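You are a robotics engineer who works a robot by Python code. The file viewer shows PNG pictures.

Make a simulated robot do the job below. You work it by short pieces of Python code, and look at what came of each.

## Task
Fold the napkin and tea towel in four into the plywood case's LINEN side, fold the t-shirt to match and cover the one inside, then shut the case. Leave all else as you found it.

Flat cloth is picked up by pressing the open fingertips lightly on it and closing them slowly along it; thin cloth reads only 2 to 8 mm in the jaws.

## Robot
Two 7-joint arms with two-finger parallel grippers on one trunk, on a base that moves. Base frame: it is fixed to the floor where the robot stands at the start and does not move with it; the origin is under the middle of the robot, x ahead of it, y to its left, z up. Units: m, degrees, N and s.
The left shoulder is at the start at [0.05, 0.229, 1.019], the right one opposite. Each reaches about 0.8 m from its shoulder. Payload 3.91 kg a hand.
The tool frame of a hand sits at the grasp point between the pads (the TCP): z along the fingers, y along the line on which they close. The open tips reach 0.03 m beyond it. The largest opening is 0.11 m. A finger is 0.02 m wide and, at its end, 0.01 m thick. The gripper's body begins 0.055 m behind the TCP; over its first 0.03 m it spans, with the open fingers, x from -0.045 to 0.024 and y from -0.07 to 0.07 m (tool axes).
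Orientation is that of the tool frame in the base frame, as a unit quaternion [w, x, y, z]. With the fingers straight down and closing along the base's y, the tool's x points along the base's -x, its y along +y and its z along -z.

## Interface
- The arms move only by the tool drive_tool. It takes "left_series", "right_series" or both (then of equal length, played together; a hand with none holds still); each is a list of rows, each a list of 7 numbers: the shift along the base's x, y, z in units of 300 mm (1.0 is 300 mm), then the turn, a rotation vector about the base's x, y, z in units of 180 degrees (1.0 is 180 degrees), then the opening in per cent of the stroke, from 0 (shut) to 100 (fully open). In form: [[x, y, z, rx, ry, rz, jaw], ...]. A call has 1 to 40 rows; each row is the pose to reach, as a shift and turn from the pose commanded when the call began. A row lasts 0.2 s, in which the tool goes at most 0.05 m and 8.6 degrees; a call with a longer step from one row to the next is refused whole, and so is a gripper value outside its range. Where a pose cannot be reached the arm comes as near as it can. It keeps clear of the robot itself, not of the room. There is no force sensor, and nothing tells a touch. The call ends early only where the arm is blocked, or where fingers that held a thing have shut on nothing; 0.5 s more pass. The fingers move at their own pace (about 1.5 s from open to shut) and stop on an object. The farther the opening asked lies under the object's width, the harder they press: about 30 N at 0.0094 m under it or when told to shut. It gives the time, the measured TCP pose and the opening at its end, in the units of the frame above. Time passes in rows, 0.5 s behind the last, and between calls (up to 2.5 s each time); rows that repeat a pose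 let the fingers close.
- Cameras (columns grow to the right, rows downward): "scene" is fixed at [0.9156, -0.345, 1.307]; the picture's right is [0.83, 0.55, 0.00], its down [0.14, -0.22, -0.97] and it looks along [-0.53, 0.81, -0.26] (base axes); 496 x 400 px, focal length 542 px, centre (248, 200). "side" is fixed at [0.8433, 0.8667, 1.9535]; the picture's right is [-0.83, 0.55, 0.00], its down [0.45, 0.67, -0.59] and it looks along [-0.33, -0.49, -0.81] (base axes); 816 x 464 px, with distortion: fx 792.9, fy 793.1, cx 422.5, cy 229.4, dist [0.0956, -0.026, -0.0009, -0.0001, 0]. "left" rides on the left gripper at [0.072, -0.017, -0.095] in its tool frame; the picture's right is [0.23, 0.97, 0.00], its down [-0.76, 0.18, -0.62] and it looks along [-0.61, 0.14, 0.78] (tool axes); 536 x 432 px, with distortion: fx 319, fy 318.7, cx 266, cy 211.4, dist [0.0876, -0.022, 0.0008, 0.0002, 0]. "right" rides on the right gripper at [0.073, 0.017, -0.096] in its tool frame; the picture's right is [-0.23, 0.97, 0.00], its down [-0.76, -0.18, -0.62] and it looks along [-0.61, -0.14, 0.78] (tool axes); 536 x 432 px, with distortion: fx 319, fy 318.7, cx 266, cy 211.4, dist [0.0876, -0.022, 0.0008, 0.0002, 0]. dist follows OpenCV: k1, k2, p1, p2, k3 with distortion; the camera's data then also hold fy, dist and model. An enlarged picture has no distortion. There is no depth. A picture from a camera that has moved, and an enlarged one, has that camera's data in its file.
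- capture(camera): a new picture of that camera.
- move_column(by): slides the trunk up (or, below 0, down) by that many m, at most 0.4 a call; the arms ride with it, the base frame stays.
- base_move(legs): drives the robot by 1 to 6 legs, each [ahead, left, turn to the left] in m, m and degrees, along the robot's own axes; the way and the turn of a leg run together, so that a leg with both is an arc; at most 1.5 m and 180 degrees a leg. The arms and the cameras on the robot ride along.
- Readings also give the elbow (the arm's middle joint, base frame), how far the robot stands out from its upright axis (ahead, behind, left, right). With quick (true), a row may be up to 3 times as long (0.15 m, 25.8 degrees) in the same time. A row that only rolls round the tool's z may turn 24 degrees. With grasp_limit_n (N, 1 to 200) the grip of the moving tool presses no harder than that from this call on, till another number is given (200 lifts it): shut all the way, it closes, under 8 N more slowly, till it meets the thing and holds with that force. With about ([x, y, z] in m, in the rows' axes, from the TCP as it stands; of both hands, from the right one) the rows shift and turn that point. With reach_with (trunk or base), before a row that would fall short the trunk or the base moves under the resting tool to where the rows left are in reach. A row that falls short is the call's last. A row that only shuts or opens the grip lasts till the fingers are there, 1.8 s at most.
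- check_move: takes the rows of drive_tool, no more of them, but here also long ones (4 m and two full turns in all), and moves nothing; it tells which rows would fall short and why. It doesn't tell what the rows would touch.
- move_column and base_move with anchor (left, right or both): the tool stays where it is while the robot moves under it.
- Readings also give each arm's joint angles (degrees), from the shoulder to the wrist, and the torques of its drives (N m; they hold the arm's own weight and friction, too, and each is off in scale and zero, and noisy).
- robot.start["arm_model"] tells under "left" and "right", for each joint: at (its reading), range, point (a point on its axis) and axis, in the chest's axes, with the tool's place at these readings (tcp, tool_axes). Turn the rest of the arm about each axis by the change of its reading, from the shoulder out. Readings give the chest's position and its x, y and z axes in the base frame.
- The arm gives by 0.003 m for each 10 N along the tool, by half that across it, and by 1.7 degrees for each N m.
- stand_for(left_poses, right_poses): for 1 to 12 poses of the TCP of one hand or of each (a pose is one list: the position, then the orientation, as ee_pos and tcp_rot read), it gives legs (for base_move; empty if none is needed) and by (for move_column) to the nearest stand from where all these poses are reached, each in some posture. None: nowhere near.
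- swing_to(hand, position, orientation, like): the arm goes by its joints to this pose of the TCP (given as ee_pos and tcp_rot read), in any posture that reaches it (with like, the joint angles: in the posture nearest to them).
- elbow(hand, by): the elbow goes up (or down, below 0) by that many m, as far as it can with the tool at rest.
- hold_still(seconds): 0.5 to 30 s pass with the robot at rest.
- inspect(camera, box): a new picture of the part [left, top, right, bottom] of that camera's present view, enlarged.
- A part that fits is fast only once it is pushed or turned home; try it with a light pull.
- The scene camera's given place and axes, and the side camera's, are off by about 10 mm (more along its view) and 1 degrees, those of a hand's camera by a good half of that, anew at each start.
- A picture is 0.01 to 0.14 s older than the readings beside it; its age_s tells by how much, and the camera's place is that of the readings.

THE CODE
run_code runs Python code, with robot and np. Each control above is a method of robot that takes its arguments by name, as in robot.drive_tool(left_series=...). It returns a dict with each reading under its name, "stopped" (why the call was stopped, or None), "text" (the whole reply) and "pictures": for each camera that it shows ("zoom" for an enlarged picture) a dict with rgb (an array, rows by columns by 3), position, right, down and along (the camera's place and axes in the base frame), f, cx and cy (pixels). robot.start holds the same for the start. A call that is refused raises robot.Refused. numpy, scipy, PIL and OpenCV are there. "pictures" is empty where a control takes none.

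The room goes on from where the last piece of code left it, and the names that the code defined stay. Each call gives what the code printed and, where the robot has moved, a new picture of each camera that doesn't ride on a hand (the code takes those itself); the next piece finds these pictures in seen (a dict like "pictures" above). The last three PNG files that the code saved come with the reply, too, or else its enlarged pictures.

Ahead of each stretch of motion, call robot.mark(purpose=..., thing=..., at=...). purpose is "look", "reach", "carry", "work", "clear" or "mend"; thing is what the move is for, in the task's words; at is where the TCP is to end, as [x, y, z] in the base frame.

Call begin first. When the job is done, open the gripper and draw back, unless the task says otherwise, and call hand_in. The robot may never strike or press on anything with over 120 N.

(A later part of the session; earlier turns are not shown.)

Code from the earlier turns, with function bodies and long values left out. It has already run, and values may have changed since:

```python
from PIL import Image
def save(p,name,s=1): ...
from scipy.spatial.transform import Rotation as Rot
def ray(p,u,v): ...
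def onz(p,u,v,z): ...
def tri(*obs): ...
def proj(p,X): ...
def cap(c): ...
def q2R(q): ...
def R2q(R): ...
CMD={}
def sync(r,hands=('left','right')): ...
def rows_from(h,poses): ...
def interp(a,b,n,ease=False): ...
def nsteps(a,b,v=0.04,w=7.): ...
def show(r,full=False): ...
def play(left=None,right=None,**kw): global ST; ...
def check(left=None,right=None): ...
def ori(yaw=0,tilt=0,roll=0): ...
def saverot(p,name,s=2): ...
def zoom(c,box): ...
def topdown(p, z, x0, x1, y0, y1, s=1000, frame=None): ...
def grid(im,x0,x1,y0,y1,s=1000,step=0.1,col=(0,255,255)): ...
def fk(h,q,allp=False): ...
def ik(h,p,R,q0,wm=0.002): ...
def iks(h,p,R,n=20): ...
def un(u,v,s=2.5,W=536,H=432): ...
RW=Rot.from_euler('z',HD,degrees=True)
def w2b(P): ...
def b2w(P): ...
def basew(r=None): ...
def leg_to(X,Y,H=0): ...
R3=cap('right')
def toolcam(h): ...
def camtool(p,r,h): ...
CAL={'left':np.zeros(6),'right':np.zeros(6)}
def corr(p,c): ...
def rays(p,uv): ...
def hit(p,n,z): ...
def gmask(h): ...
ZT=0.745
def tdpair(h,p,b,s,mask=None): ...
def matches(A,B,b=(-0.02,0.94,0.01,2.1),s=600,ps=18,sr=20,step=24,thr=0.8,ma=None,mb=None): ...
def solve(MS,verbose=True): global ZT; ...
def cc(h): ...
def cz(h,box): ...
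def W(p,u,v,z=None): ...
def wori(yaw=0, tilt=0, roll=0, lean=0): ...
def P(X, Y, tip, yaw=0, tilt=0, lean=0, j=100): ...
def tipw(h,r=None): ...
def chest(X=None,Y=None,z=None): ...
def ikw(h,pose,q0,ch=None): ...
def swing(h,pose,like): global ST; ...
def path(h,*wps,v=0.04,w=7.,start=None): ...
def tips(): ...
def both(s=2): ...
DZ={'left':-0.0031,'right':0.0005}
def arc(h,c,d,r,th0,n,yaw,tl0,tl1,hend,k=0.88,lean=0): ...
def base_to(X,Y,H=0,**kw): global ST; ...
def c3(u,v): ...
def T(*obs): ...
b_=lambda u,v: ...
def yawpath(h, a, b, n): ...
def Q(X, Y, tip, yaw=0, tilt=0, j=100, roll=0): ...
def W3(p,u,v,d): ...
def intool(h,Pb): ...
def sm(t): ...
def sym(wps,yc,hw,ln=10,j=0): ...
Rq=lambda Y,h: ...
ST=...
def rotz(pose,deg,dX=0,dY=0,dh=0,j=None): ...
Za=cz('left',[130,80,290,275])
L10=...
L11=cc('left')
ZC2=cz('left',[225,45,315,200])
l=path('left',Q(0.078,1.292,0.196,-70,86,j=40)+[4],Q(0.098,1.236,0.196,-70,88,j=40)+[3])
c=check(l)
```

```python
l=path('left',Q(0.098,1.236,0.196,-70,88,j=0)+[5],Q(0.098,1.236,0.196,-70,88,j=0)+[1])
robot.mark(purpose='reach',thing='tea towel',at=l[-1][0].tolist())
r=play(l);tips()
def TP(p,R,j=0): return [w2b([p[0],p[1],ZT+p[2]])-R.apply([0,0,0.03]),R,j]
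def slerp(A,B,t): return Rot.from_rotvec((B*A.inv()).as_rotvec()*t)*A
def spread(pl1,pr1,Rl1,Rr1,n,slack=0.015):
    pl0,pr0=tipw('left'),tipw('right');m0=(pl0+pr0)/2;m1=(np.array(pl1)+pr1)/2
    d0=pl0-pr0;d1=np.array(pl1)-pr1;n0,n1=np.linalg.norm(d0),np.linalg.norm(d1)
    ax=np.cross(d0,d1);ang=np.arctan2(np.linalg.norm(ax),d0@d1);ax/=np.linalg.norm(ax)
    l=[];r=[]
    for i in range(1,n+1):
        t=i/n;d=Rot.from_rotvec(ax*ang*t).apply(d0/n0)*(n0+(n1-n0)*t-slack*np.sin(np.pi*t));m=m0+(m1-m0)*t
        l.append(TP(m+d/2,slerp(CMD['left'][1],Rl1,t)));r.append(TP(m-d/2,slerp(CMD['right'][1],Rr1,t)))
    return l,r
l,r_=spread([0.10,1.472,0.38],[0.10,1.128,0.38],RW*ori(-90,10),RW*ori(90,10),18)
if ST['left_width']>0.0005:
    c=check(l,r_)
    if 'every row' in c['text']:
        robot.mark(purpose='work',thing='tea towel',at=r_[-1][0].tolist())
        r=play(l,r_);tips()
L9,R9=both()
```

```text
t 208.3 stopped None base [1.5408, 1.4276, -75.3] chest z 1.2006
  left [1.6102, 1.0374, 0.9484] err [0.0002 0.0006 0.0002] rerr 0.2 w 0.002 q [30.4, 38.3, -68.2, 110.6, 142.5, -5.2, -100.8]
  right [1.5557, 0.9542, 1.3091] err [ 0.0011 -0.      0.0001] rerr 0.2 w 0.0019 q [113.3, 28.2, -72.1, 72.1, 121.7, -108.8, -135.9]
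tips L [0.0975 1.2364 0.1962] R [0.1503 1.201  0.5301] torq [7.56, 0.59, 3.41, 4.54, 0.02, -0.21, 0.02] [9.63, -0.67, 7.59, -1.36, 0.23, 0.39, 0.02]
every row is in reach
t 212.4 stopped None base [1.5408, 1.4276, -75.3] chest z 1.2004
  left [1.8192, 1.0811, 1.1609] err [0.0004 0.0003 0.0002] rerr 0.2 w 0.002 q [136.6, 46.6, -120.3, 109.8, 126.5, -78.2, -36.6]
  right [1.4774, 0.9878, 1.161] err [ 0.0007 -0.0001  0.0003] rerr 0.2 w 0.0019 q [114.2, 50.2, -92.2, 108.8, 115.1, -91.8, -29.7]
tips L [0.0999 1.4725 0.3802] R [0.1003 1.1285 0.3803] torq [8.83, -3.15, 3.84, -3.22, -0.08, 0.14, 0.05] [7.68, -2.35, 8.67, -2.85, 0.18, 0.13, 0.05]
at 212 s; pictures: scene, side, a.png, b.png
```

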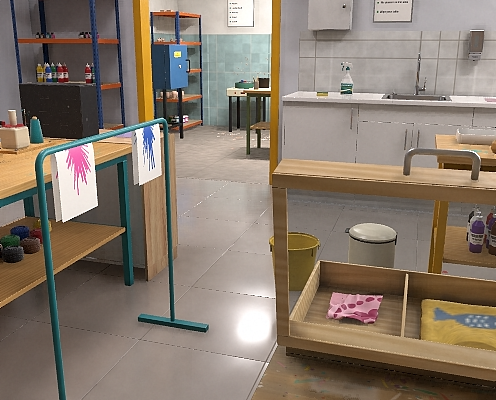

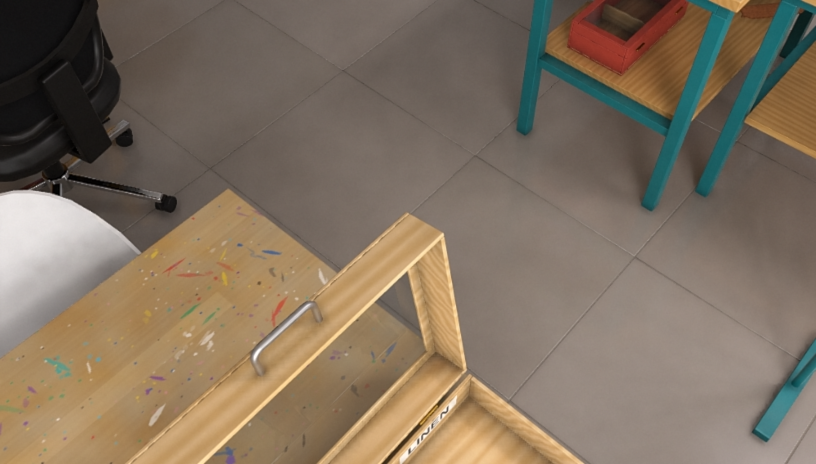

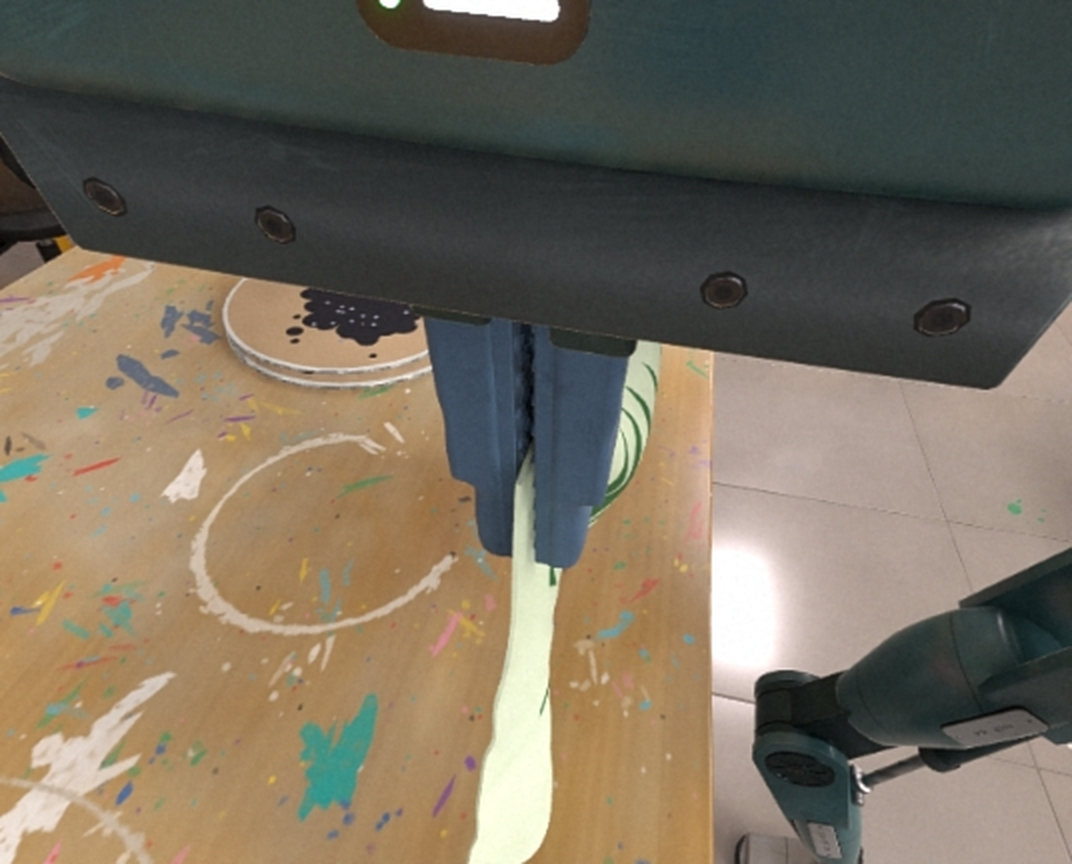

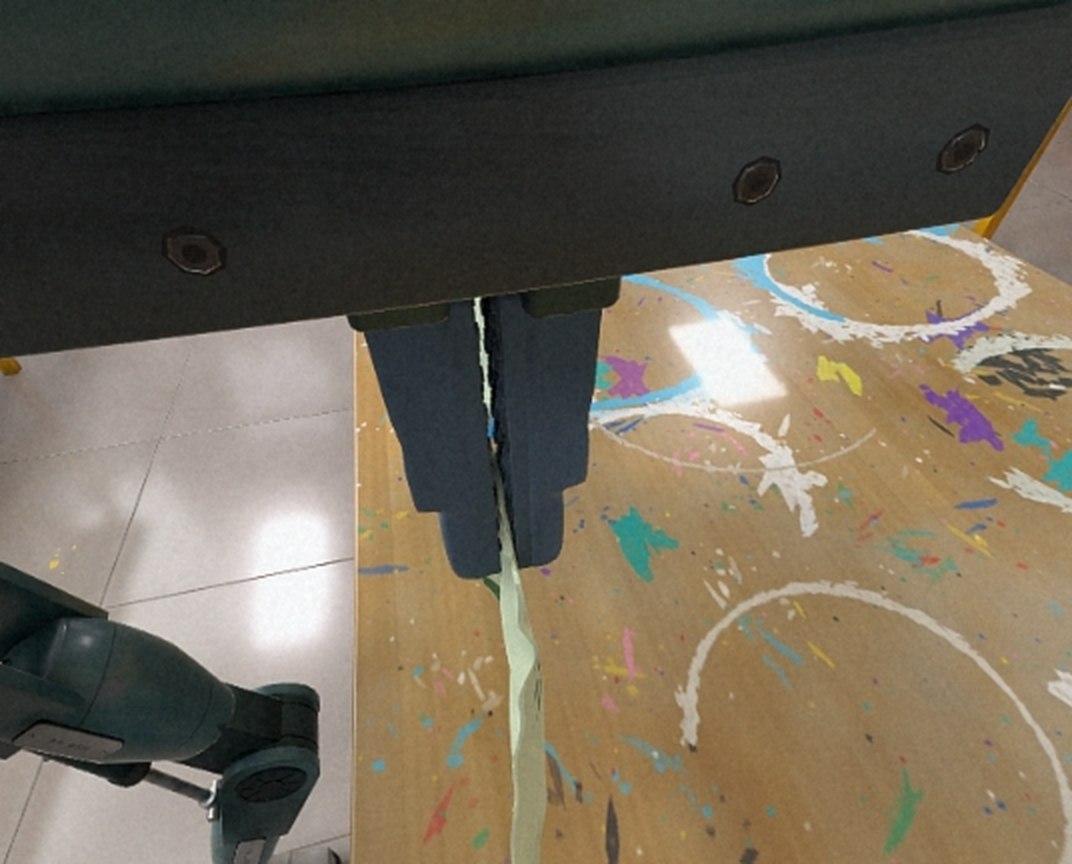

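```python
yc=1.30;hw=0.174
l,r_=sym([(0.0,0.33,-8,4),(-0.045,0.23,-15,3),(-0.04,0.15,-15,3),(0.03,0.10,-15,3),(0.12,0.07,-12,4),(0.275,0.06,0,6)],yc,hw,ln=4)
c=check(l,r_)
if 'every row' in c['text']:
    robot.mark(purpose='work',thing='tea towel',at=r_[-1][0].tolist())
    r=play(l,r_);tips()
    L9,R9=both()
    b=(-0.04,0.34,1.06,1.56)
    Image.fromarray(np.vstack([grid(topdown(p,ZT+0.002,*b,s=1500,frame=w2b),*b,s=1500,step=0.05) for p in (L9,R9)])).save('c.png')
```

```text
every row is in reach
t 218.3 stopped None base [1.5409, 1.4276, -75.3] chest z 1.2006
  left [1.8634, 0.912, 0.8384] err [-0.0002  0.0004  0.0004] rerr 0.3 w 0.002 q [83.5, 21.0, -115.8, 55.7, 105.1, -61.5, -58.1]
  right [1.5242, 0.8199, 0.8414] err [ 0.0005  0.0006 -0.0002] rerr 0.2 w 0.0019 q [79.0, 21.7, -105.0, 54.6, 96.5, -66.6, -58.2]
tips L [0.2746 1.474  0.0573] R [0.2745 1.1267 0.0603] torq [15.26, 0.07, 2.91, -1.85, -0.12, 0.05, 0.04] [11.91, 0.84, 6.56, -0.75, -0.06, 0.21, 0.08]
at 218 s; pictures: scene, side, a.png, b.png, c.png
```

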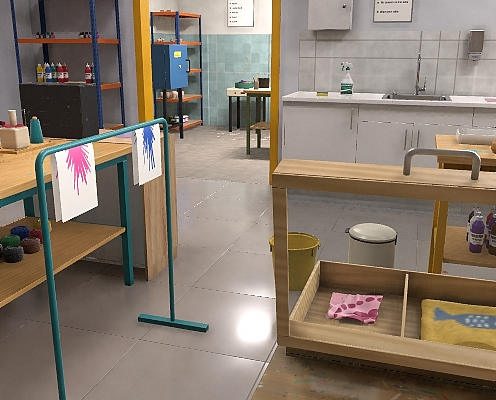

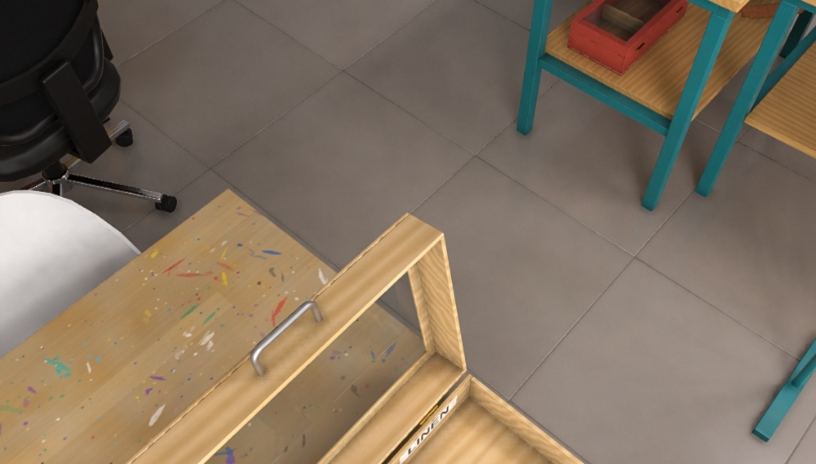

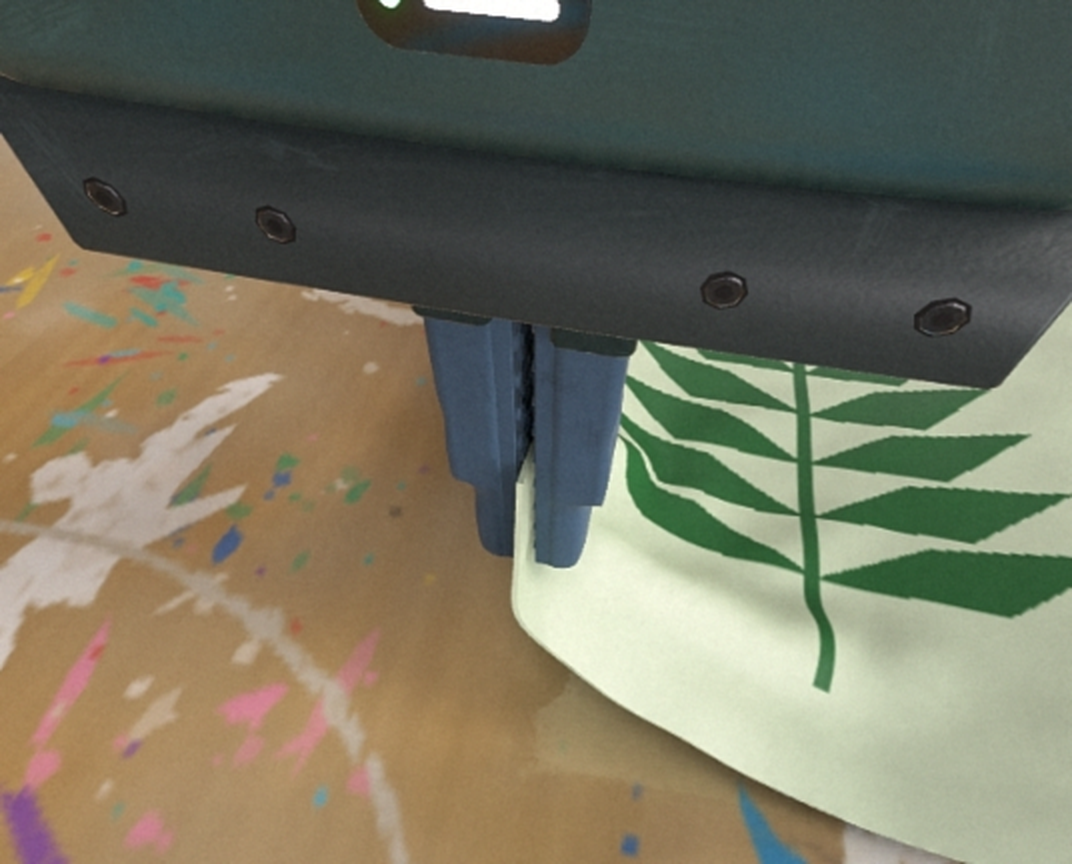

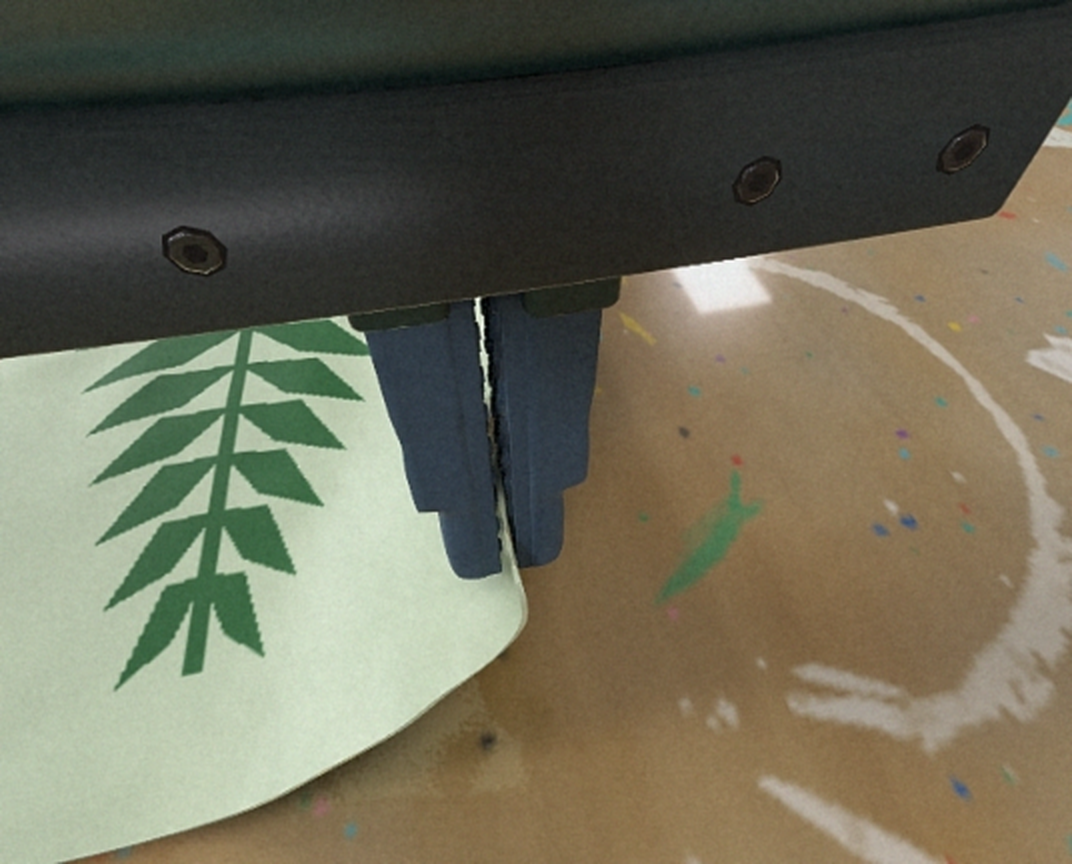

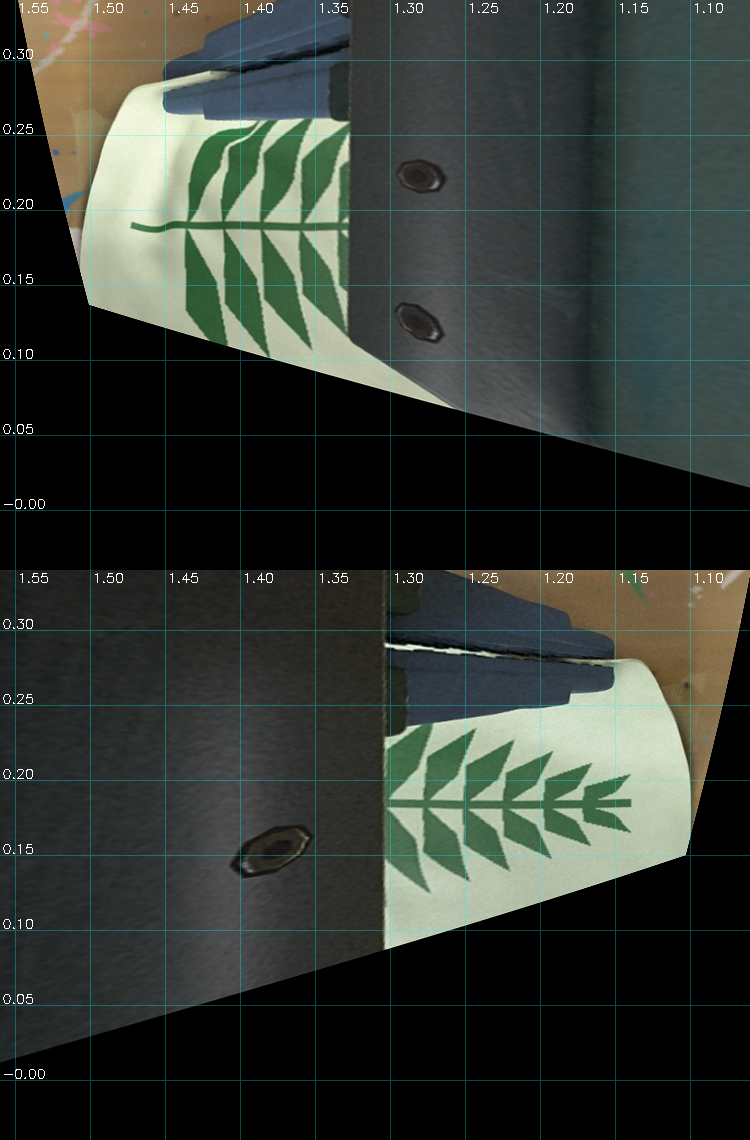

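```python
yc=1.302;hw=0.188
l,r_=sym([(0.25,0.09,5,2),(0.21,0.108,12,2),(0.17,0.108,20,2),(0.13,0.09,28,2),(0.10,0.06,34,2),(0.08,0.035,38,2)],yc,hw,ln=2)
c=check(l,r_)
if 'every row' in c['text']:
    robot.mark(purpose='work',thing='tea towel',at=r_[-1][0].tolist())
    r=play(l,r_);tips()
    L9,R9=both()
```

```text
every row is in reach
t 221.2 stopped None base [1.5408, 1.4276, -75.3] chest z 1.2001
  left [1.8227, 1.1214, 0.8073] err [ 0.0007 -0.0001  0.0006] rerr 0.3 w 0.002 q [68.8, 49.7, -124.2, 125.3, 2.6, -67.4, 20.9]
  right [1.4579, 1.0233, 0.8102] err [ 0.0007  0.0009 -0.0001] rerr 0.1 w 0.0019 q [68.7, 49.2, -123.1, 125.4, 3.5, -67.6, 19.4]
tips L [0.0804 1.4906 0.0326] R [0.0794 1.115  0.0354] torq [7.26, 0.73, 2.38, 2.22, -0.67, -0.39, -0.01] [6.28, 1.68, 6.03, 2.52, -0.49, -0.25, 0.0]
at 221 s; pictures: scene, side, a.png, b.png
```

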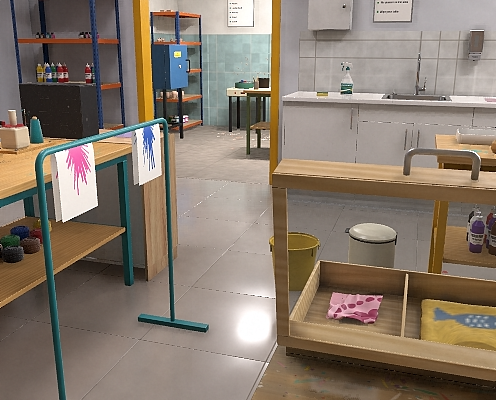

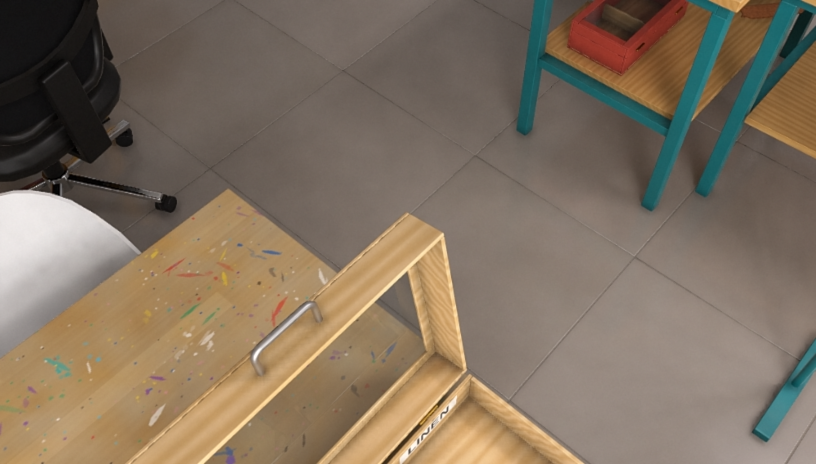

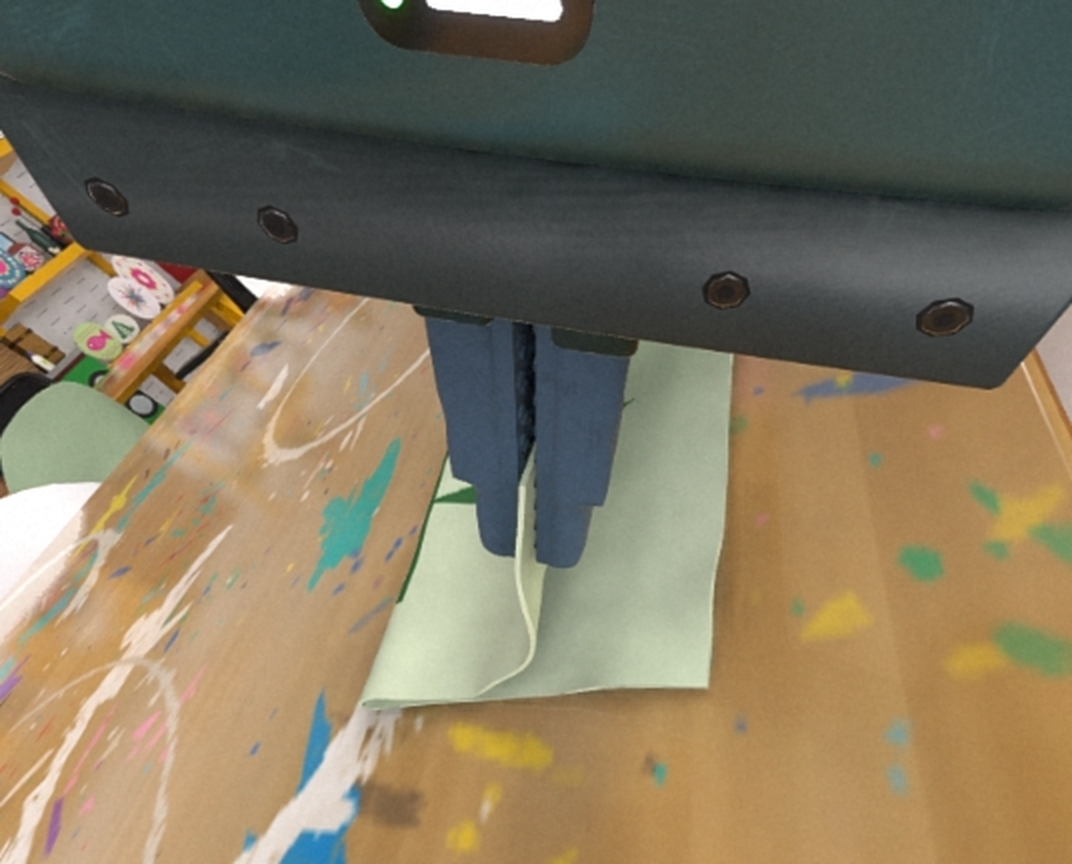

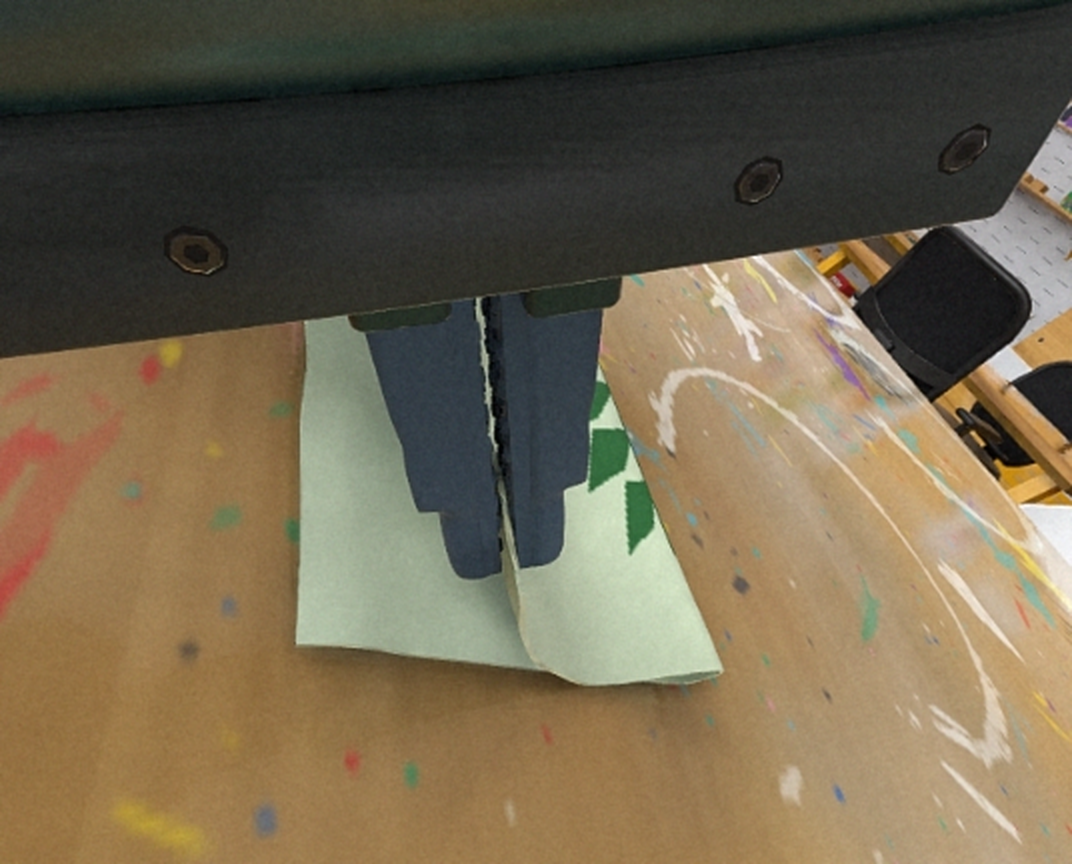

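```python
print('L corner',W(L9,*un(709,687,2),ZT+0.002),'edge',W(L9,*un(731,360,2),ZT+0.002),'crease',W(L9,*un(363,705,2),ZT+0.007))
print('R corner',W(R9,*un(296,644,2),ZT+0.004),'edge',W(R9,*un(304,325,2),ZT+0.002),'crease',W(R9,*un(721,673,2),ZT+0.007))
def onplane_tool(h,p,u,v,axis=1,val=0):
    o,d=ray(p,u,v);o=intool(h,o);d=q2R(ST[h+'_tcp_rot']).inv().apply(d);return o+d*(val-o[axis])/d[axis]
def onx(h,p,u,v): return onplane_tool(h,p,u,v,0,0.011)
print(onx('left',L9,*un(527,468,2)),onx('right',R9,*un(497,478,2)))
```

```text
L corner [0.0481 1.5181 0.7532] edge [0.0465 1.4152 0.7532] crease [0.159  1.5206 0.7582]
R corner [0.0475 1.1    0.7552] edge [0.0475 1.2078 0.7532] crease [0.1859 1.1019 0.7582]
[ 0.011  -0.002  -0.0097] [ 0.011  -0.0002 -0.0043]
at 221 s; pictures: none, as the robot has not moved
```

```python
for z in (0.004,0.01,0.016): print(z,W(L9,*un(400,600,2),ZT+z),W(L9,*un(447,462,2),ZT+z),W(L9,*un(363,705,2),ZT+z),W(R9,*un(721,673,2),ZT+z),W(R9,*un(655,500,2),ZT+z),W(R9,*un(600,360,2),ZT+z))
Za=cz('left',[170,65,365,215]);saverot(Za,'a.png',2.2)
Zb=cz('right',[165,75,395,260]);saverot(Zb,'b.png',2.2)
```

```text
0.004 [0.1666 1.4831 0.7552] [0.1729 1.4175 0.7552] [0.1635 1.5192 0.7552] [0.1905 1.1036 0.7552] [0.1944 1.177  0.7552] [0.1972 1.2674 0.7552]
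0.01 [0.1574 1.4876 0.7612] [0.1634 1.4253 0.7612] [0.1545 1.5219 0.7612] [0.1812 1.1002 0.7612] [0.185  1.1701 0.7612] [0.1876 1.2561 0.7612]
0.016 [0.1482 1.4921 0.7672] [0.1539 1.4331 0.7672] [0.1455 1.5247 0.7672] [0.172  1.0969 0.7672] [0.1756 1.1632 0.7672] [0.178  1.2448 0.7672]
at 221 s; pictures: a.png, b.png
```

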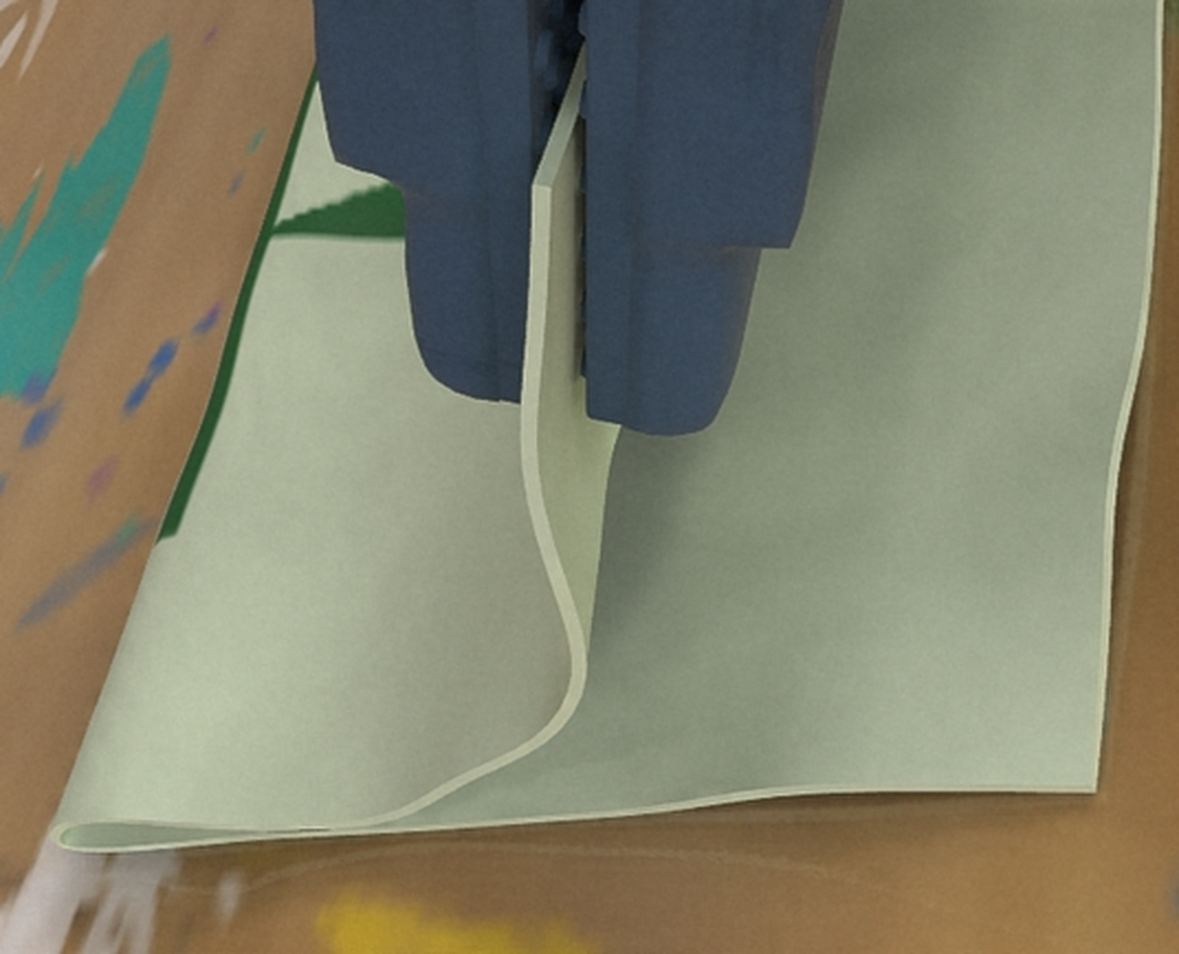

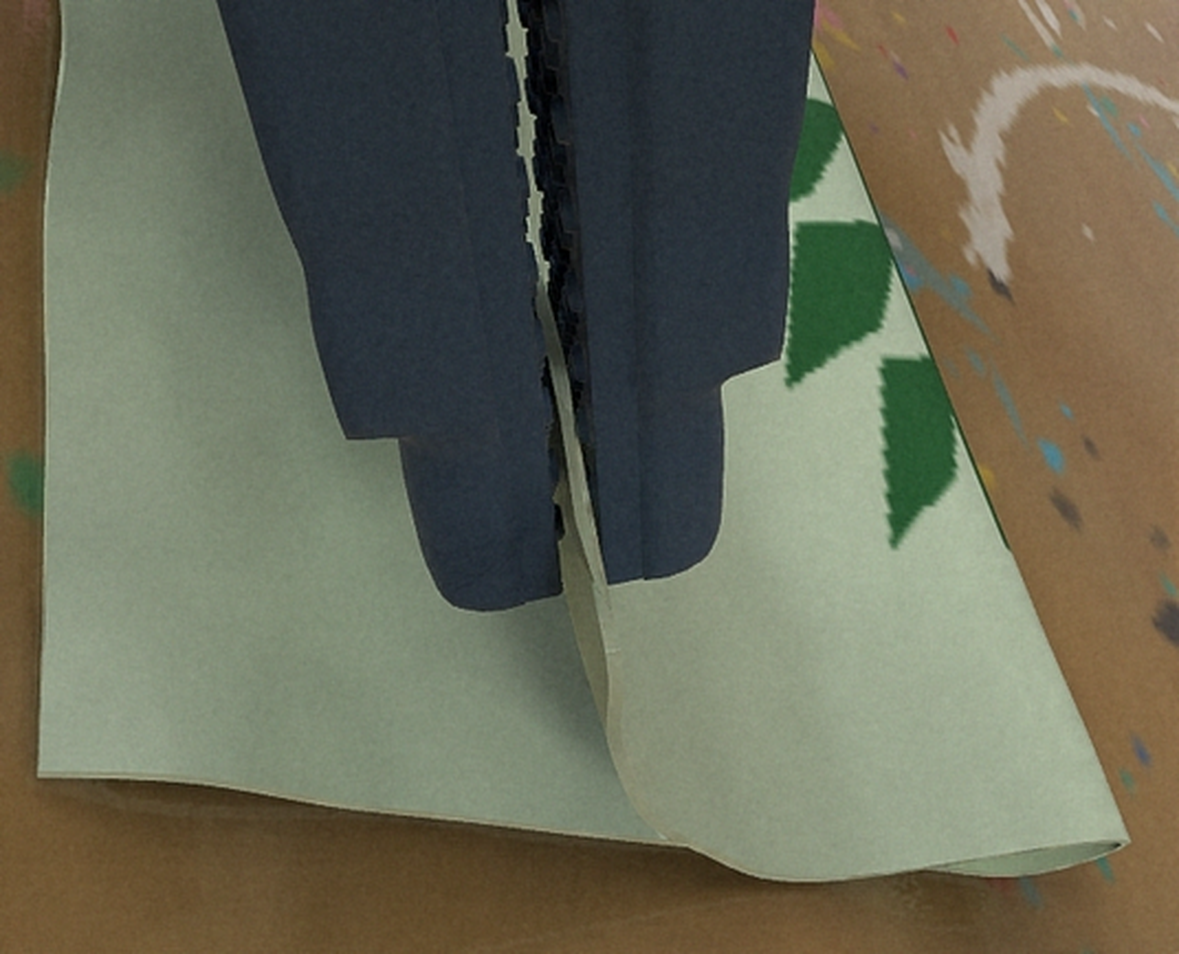

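```python
b=(-0.04,0.34,1.03,1.60)
q3=corr(R3,CAL['right'])
Image.fromarray(np.vstack([grid(topdown(p,ZT,*b,s=1300,frame=w2b),*b,s=1300,step=0.05) for p in (L9,R9)])).save('a.png')
Image.fromarray(grid(topdown(q3,ZT,*b,s=1300,frame=w2b),*b,s=1300,step=0.05)).save('b.png')
```

```text
at 221 s; pictures: a.png, b.png
```

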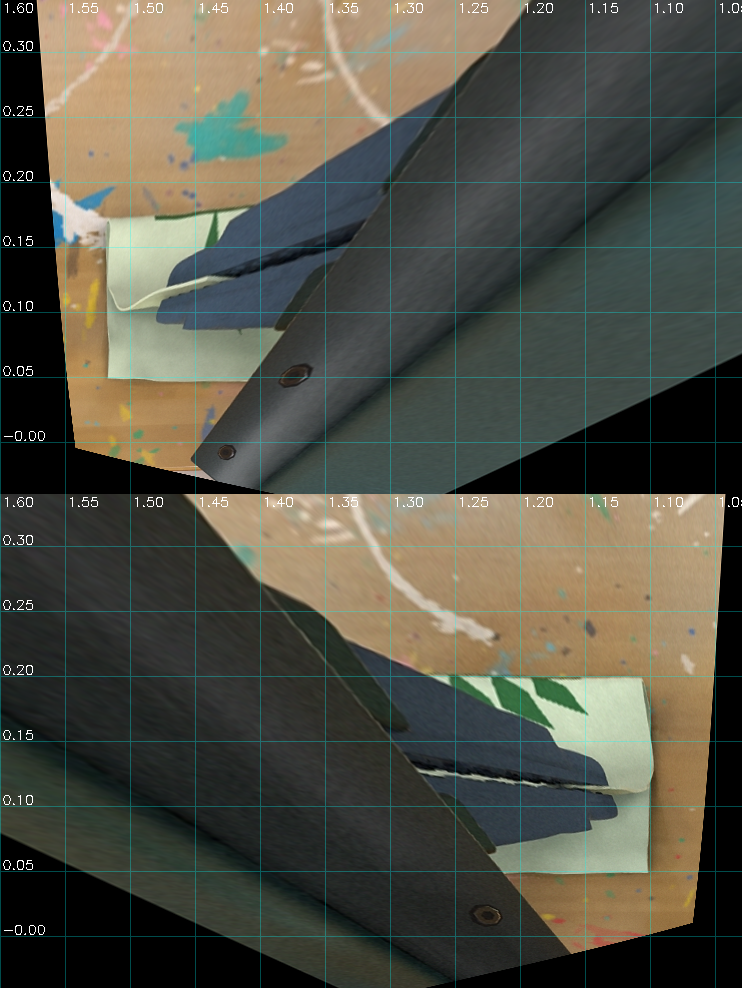

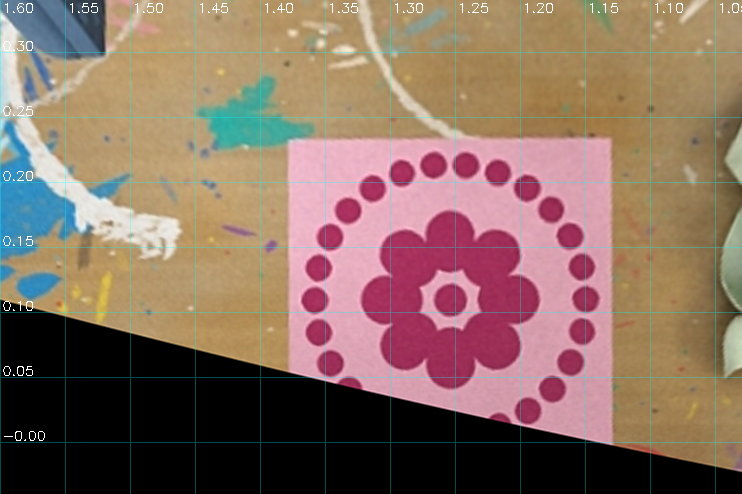

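```python
l=path('left',P(0.072,1.494,0.012,-90,46,-2,j=0)+[2],P(0.074,1.494,0.018,-90,46,-2,j=16)+[2],P(0.025,1.497,0.03,-90,44,-2,j=20)+[4],P(0.04,1.52,0.10,-90,20,j=60)+[4],P(0.10,1.53,0.17,-90,0,j=100)+[4])
r_=path('right',P(0.077,1.113,0.015,90,46,2,j=0)+[2],P(0.079,1.113,0.021,90,46,2,j=16)+[2],P(0.028,1.111,0.033,90,44,2,j=20)+[4],P(0.04,1.11,0.10,90,20,j=60)+[4],P(0.10,1.11,0.17,90,0,j=100)+[4])
c=check(l,r_)
if 'every row' in c['text']:
    robot.mark(purpose='clear',thing='tea towel',at=r_[-1][0].tolist())
    r=play(l,r_);tips()
    L9,R9=both()
    b=(-0.04,0.26,1.05,1.57)
    Image.fromarray(np.vstack([grid(topdown(p,ZT+0.003+DZ[p['h']],*b,s=1600,frame=w2b),*b,s=1600,step=0.05) for p in (L9,R9)])).save('c.png')
```

```text
every row is in reach
t 225.1 stopped None base [1.5408, 1.4277, -75.3] chest z 1.1999
  left [1.8702, 1.0944, 0.9515] err [ 0.0005 -0.0002  0.0003] rerr 0.3 w 0.11 q [95.0, 55.6, -107.3, 115.7, 86.6, -76.7, -29.6]
  right [1.4652, 0.9846, 0.9517] err [0.0008 0.0001 0.0005] rerr 0.3 w 0.1097 q [91.5, 48.8, -103.0, 114.5, 85.8, -78.6, -24.5]
tips L [0.1005 1.5303 0.1703] R [0.1003 1.1108 0.1705] torq [9.22, -0.34, 4.17, 0.07, -0.18, 0.0, 0.07] [7.49, -0.41, 8.38, -0.02, -0.1, 0.14, 0.07]
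at 225 s; pictures: scene, side, a.png, b.png, c.png
```

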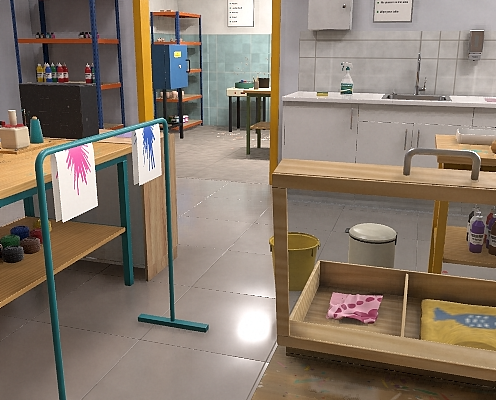

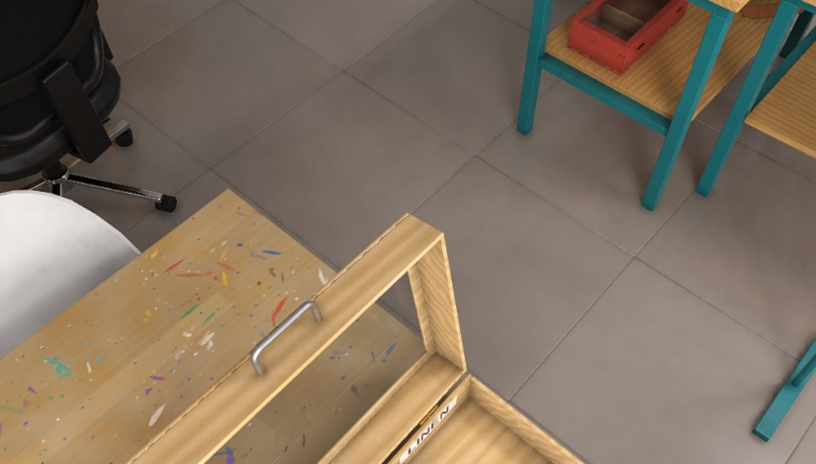

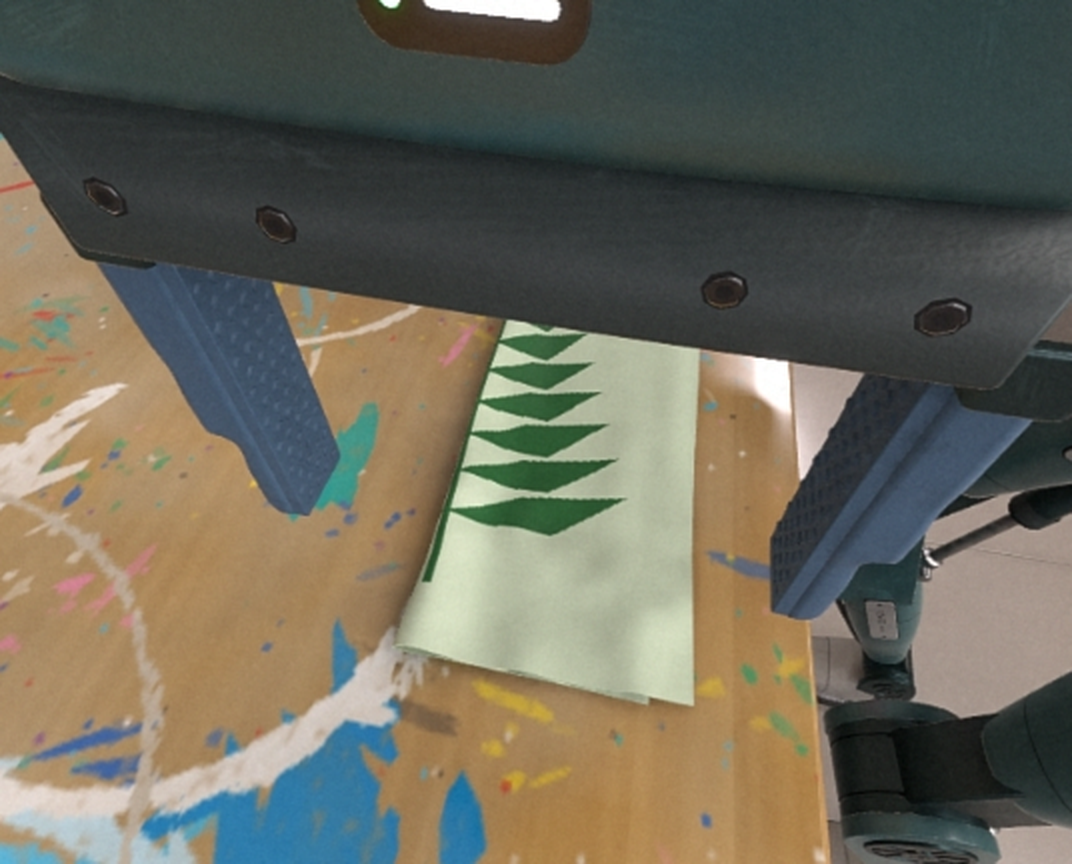

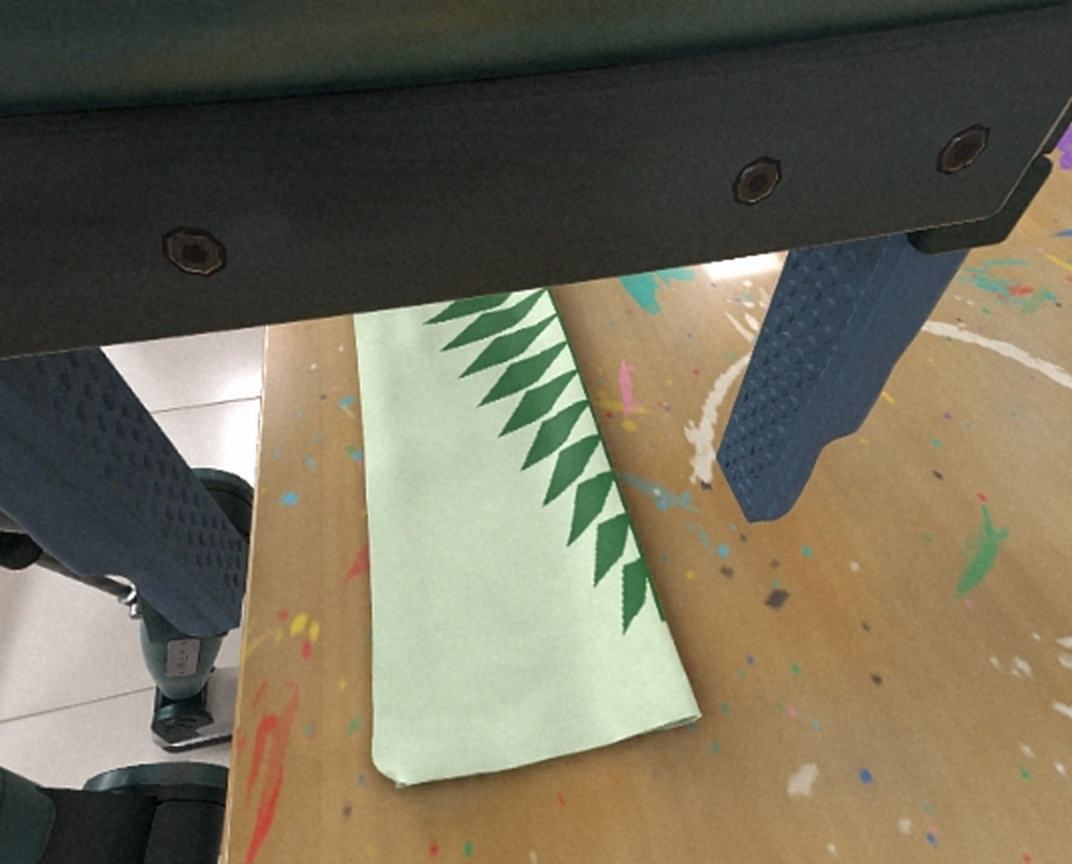

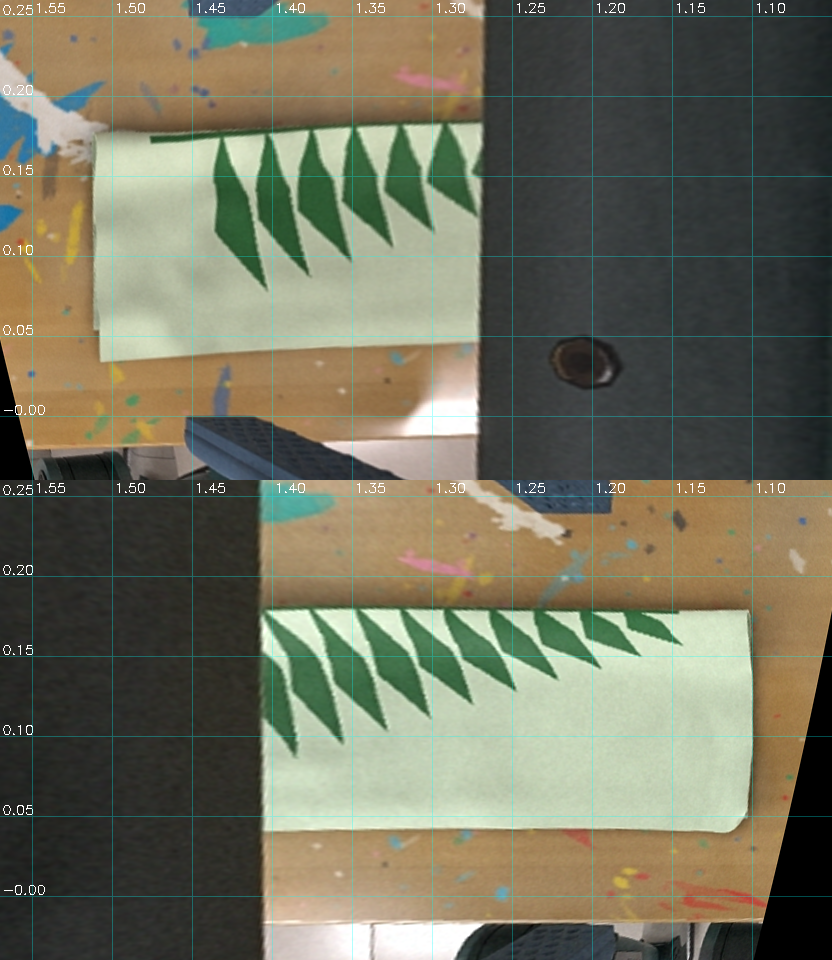

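```python
g=(0.114,1.3055)
r_=path('right',P(g[0],g[1],0.04,0,j=64)+[13],P(g[0],g[1],0.009,0,j=64)+[2],P(g[0],g[1],-0.001,0,j=64)+[2])
l=path('left',P(0.10,1.56,0.26,-90,lean=-20,j=100)+[8])
robot.mark(purpose='reach',thing='tea towel',at=r_[-1][0].tolist())
r=play(l,r_);tips()
e=tipw('right')[2]+0.001
if e>0.002:
    r_=path('right',P(g[0],g[1],-0.001,0,j=0)+[12],P(g[0],g[1],-0.001,0,j=0)+[1])
    robot.mark(purpose='work',thing='tea towel',at=r_[-1][0].tolist())
    r=play(None,r_);tips()
L9,R9=both()
```

```text
t 229.6 stopped None base [1.5408, 1.4276, -75.3] chest z 1.2012
  left [1.9084, 1.1051, 1.0387] err [-0.0001 -0.0001 -0.0006] rerr 0.4 w 0.11 q [101.0, 72.1, -99.9, 113.3, 108.6, -75.8, -50.8]
  right [1.6582, 1.0217, 0.7833] err [ 0.0015 -0.0006  0.0031] rerr 0.5 w 0.0704 q [68.6, 9.4, -104.3, 79.6, 71.1, -69.3, 75.8]
tips L [0.1002 1.5598 0.2594] R [0.1151 1.307  0.0021] torq [8.5, -1.71, 4.84, -1.17, 0.23, 0.03, -0.03] [7.57, -1.05, 5.59, 0.62, -0.18, 0.41, 0.07]
t 244.1 stopped None base [1.5408, 1.4276, -75.3] chest z 1.2012
  left [1.9091, 1.105, 1.0397] err [ 0.0006 -0.0002  0.0004] rerr 0.4 w 0.11 q [101.1, 72.1, -99.8, 113.2, 108.7, -76.0, -50.9]
  right [1.6575, 1.0217, 0.7833] err [ 0.0008 -0.0006  0.0031] rerr 0.2 w 0.0075 q [68.5, 9.3, -104.2, 79.6, 70.9, -69.6, 75.9]
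tips L [0.1005 1.5604 0.2604] R [0.1148 1.3061 0.0021] torq [8.18, -1.95, 4.64, -0.85, 0.16, 0.13, 0.04] [7.34, -1.7, 5.84, 0.94, 0.04, 0.52, 0.04]
at 244 s; pictures: scene, side, a.png, b.png
```

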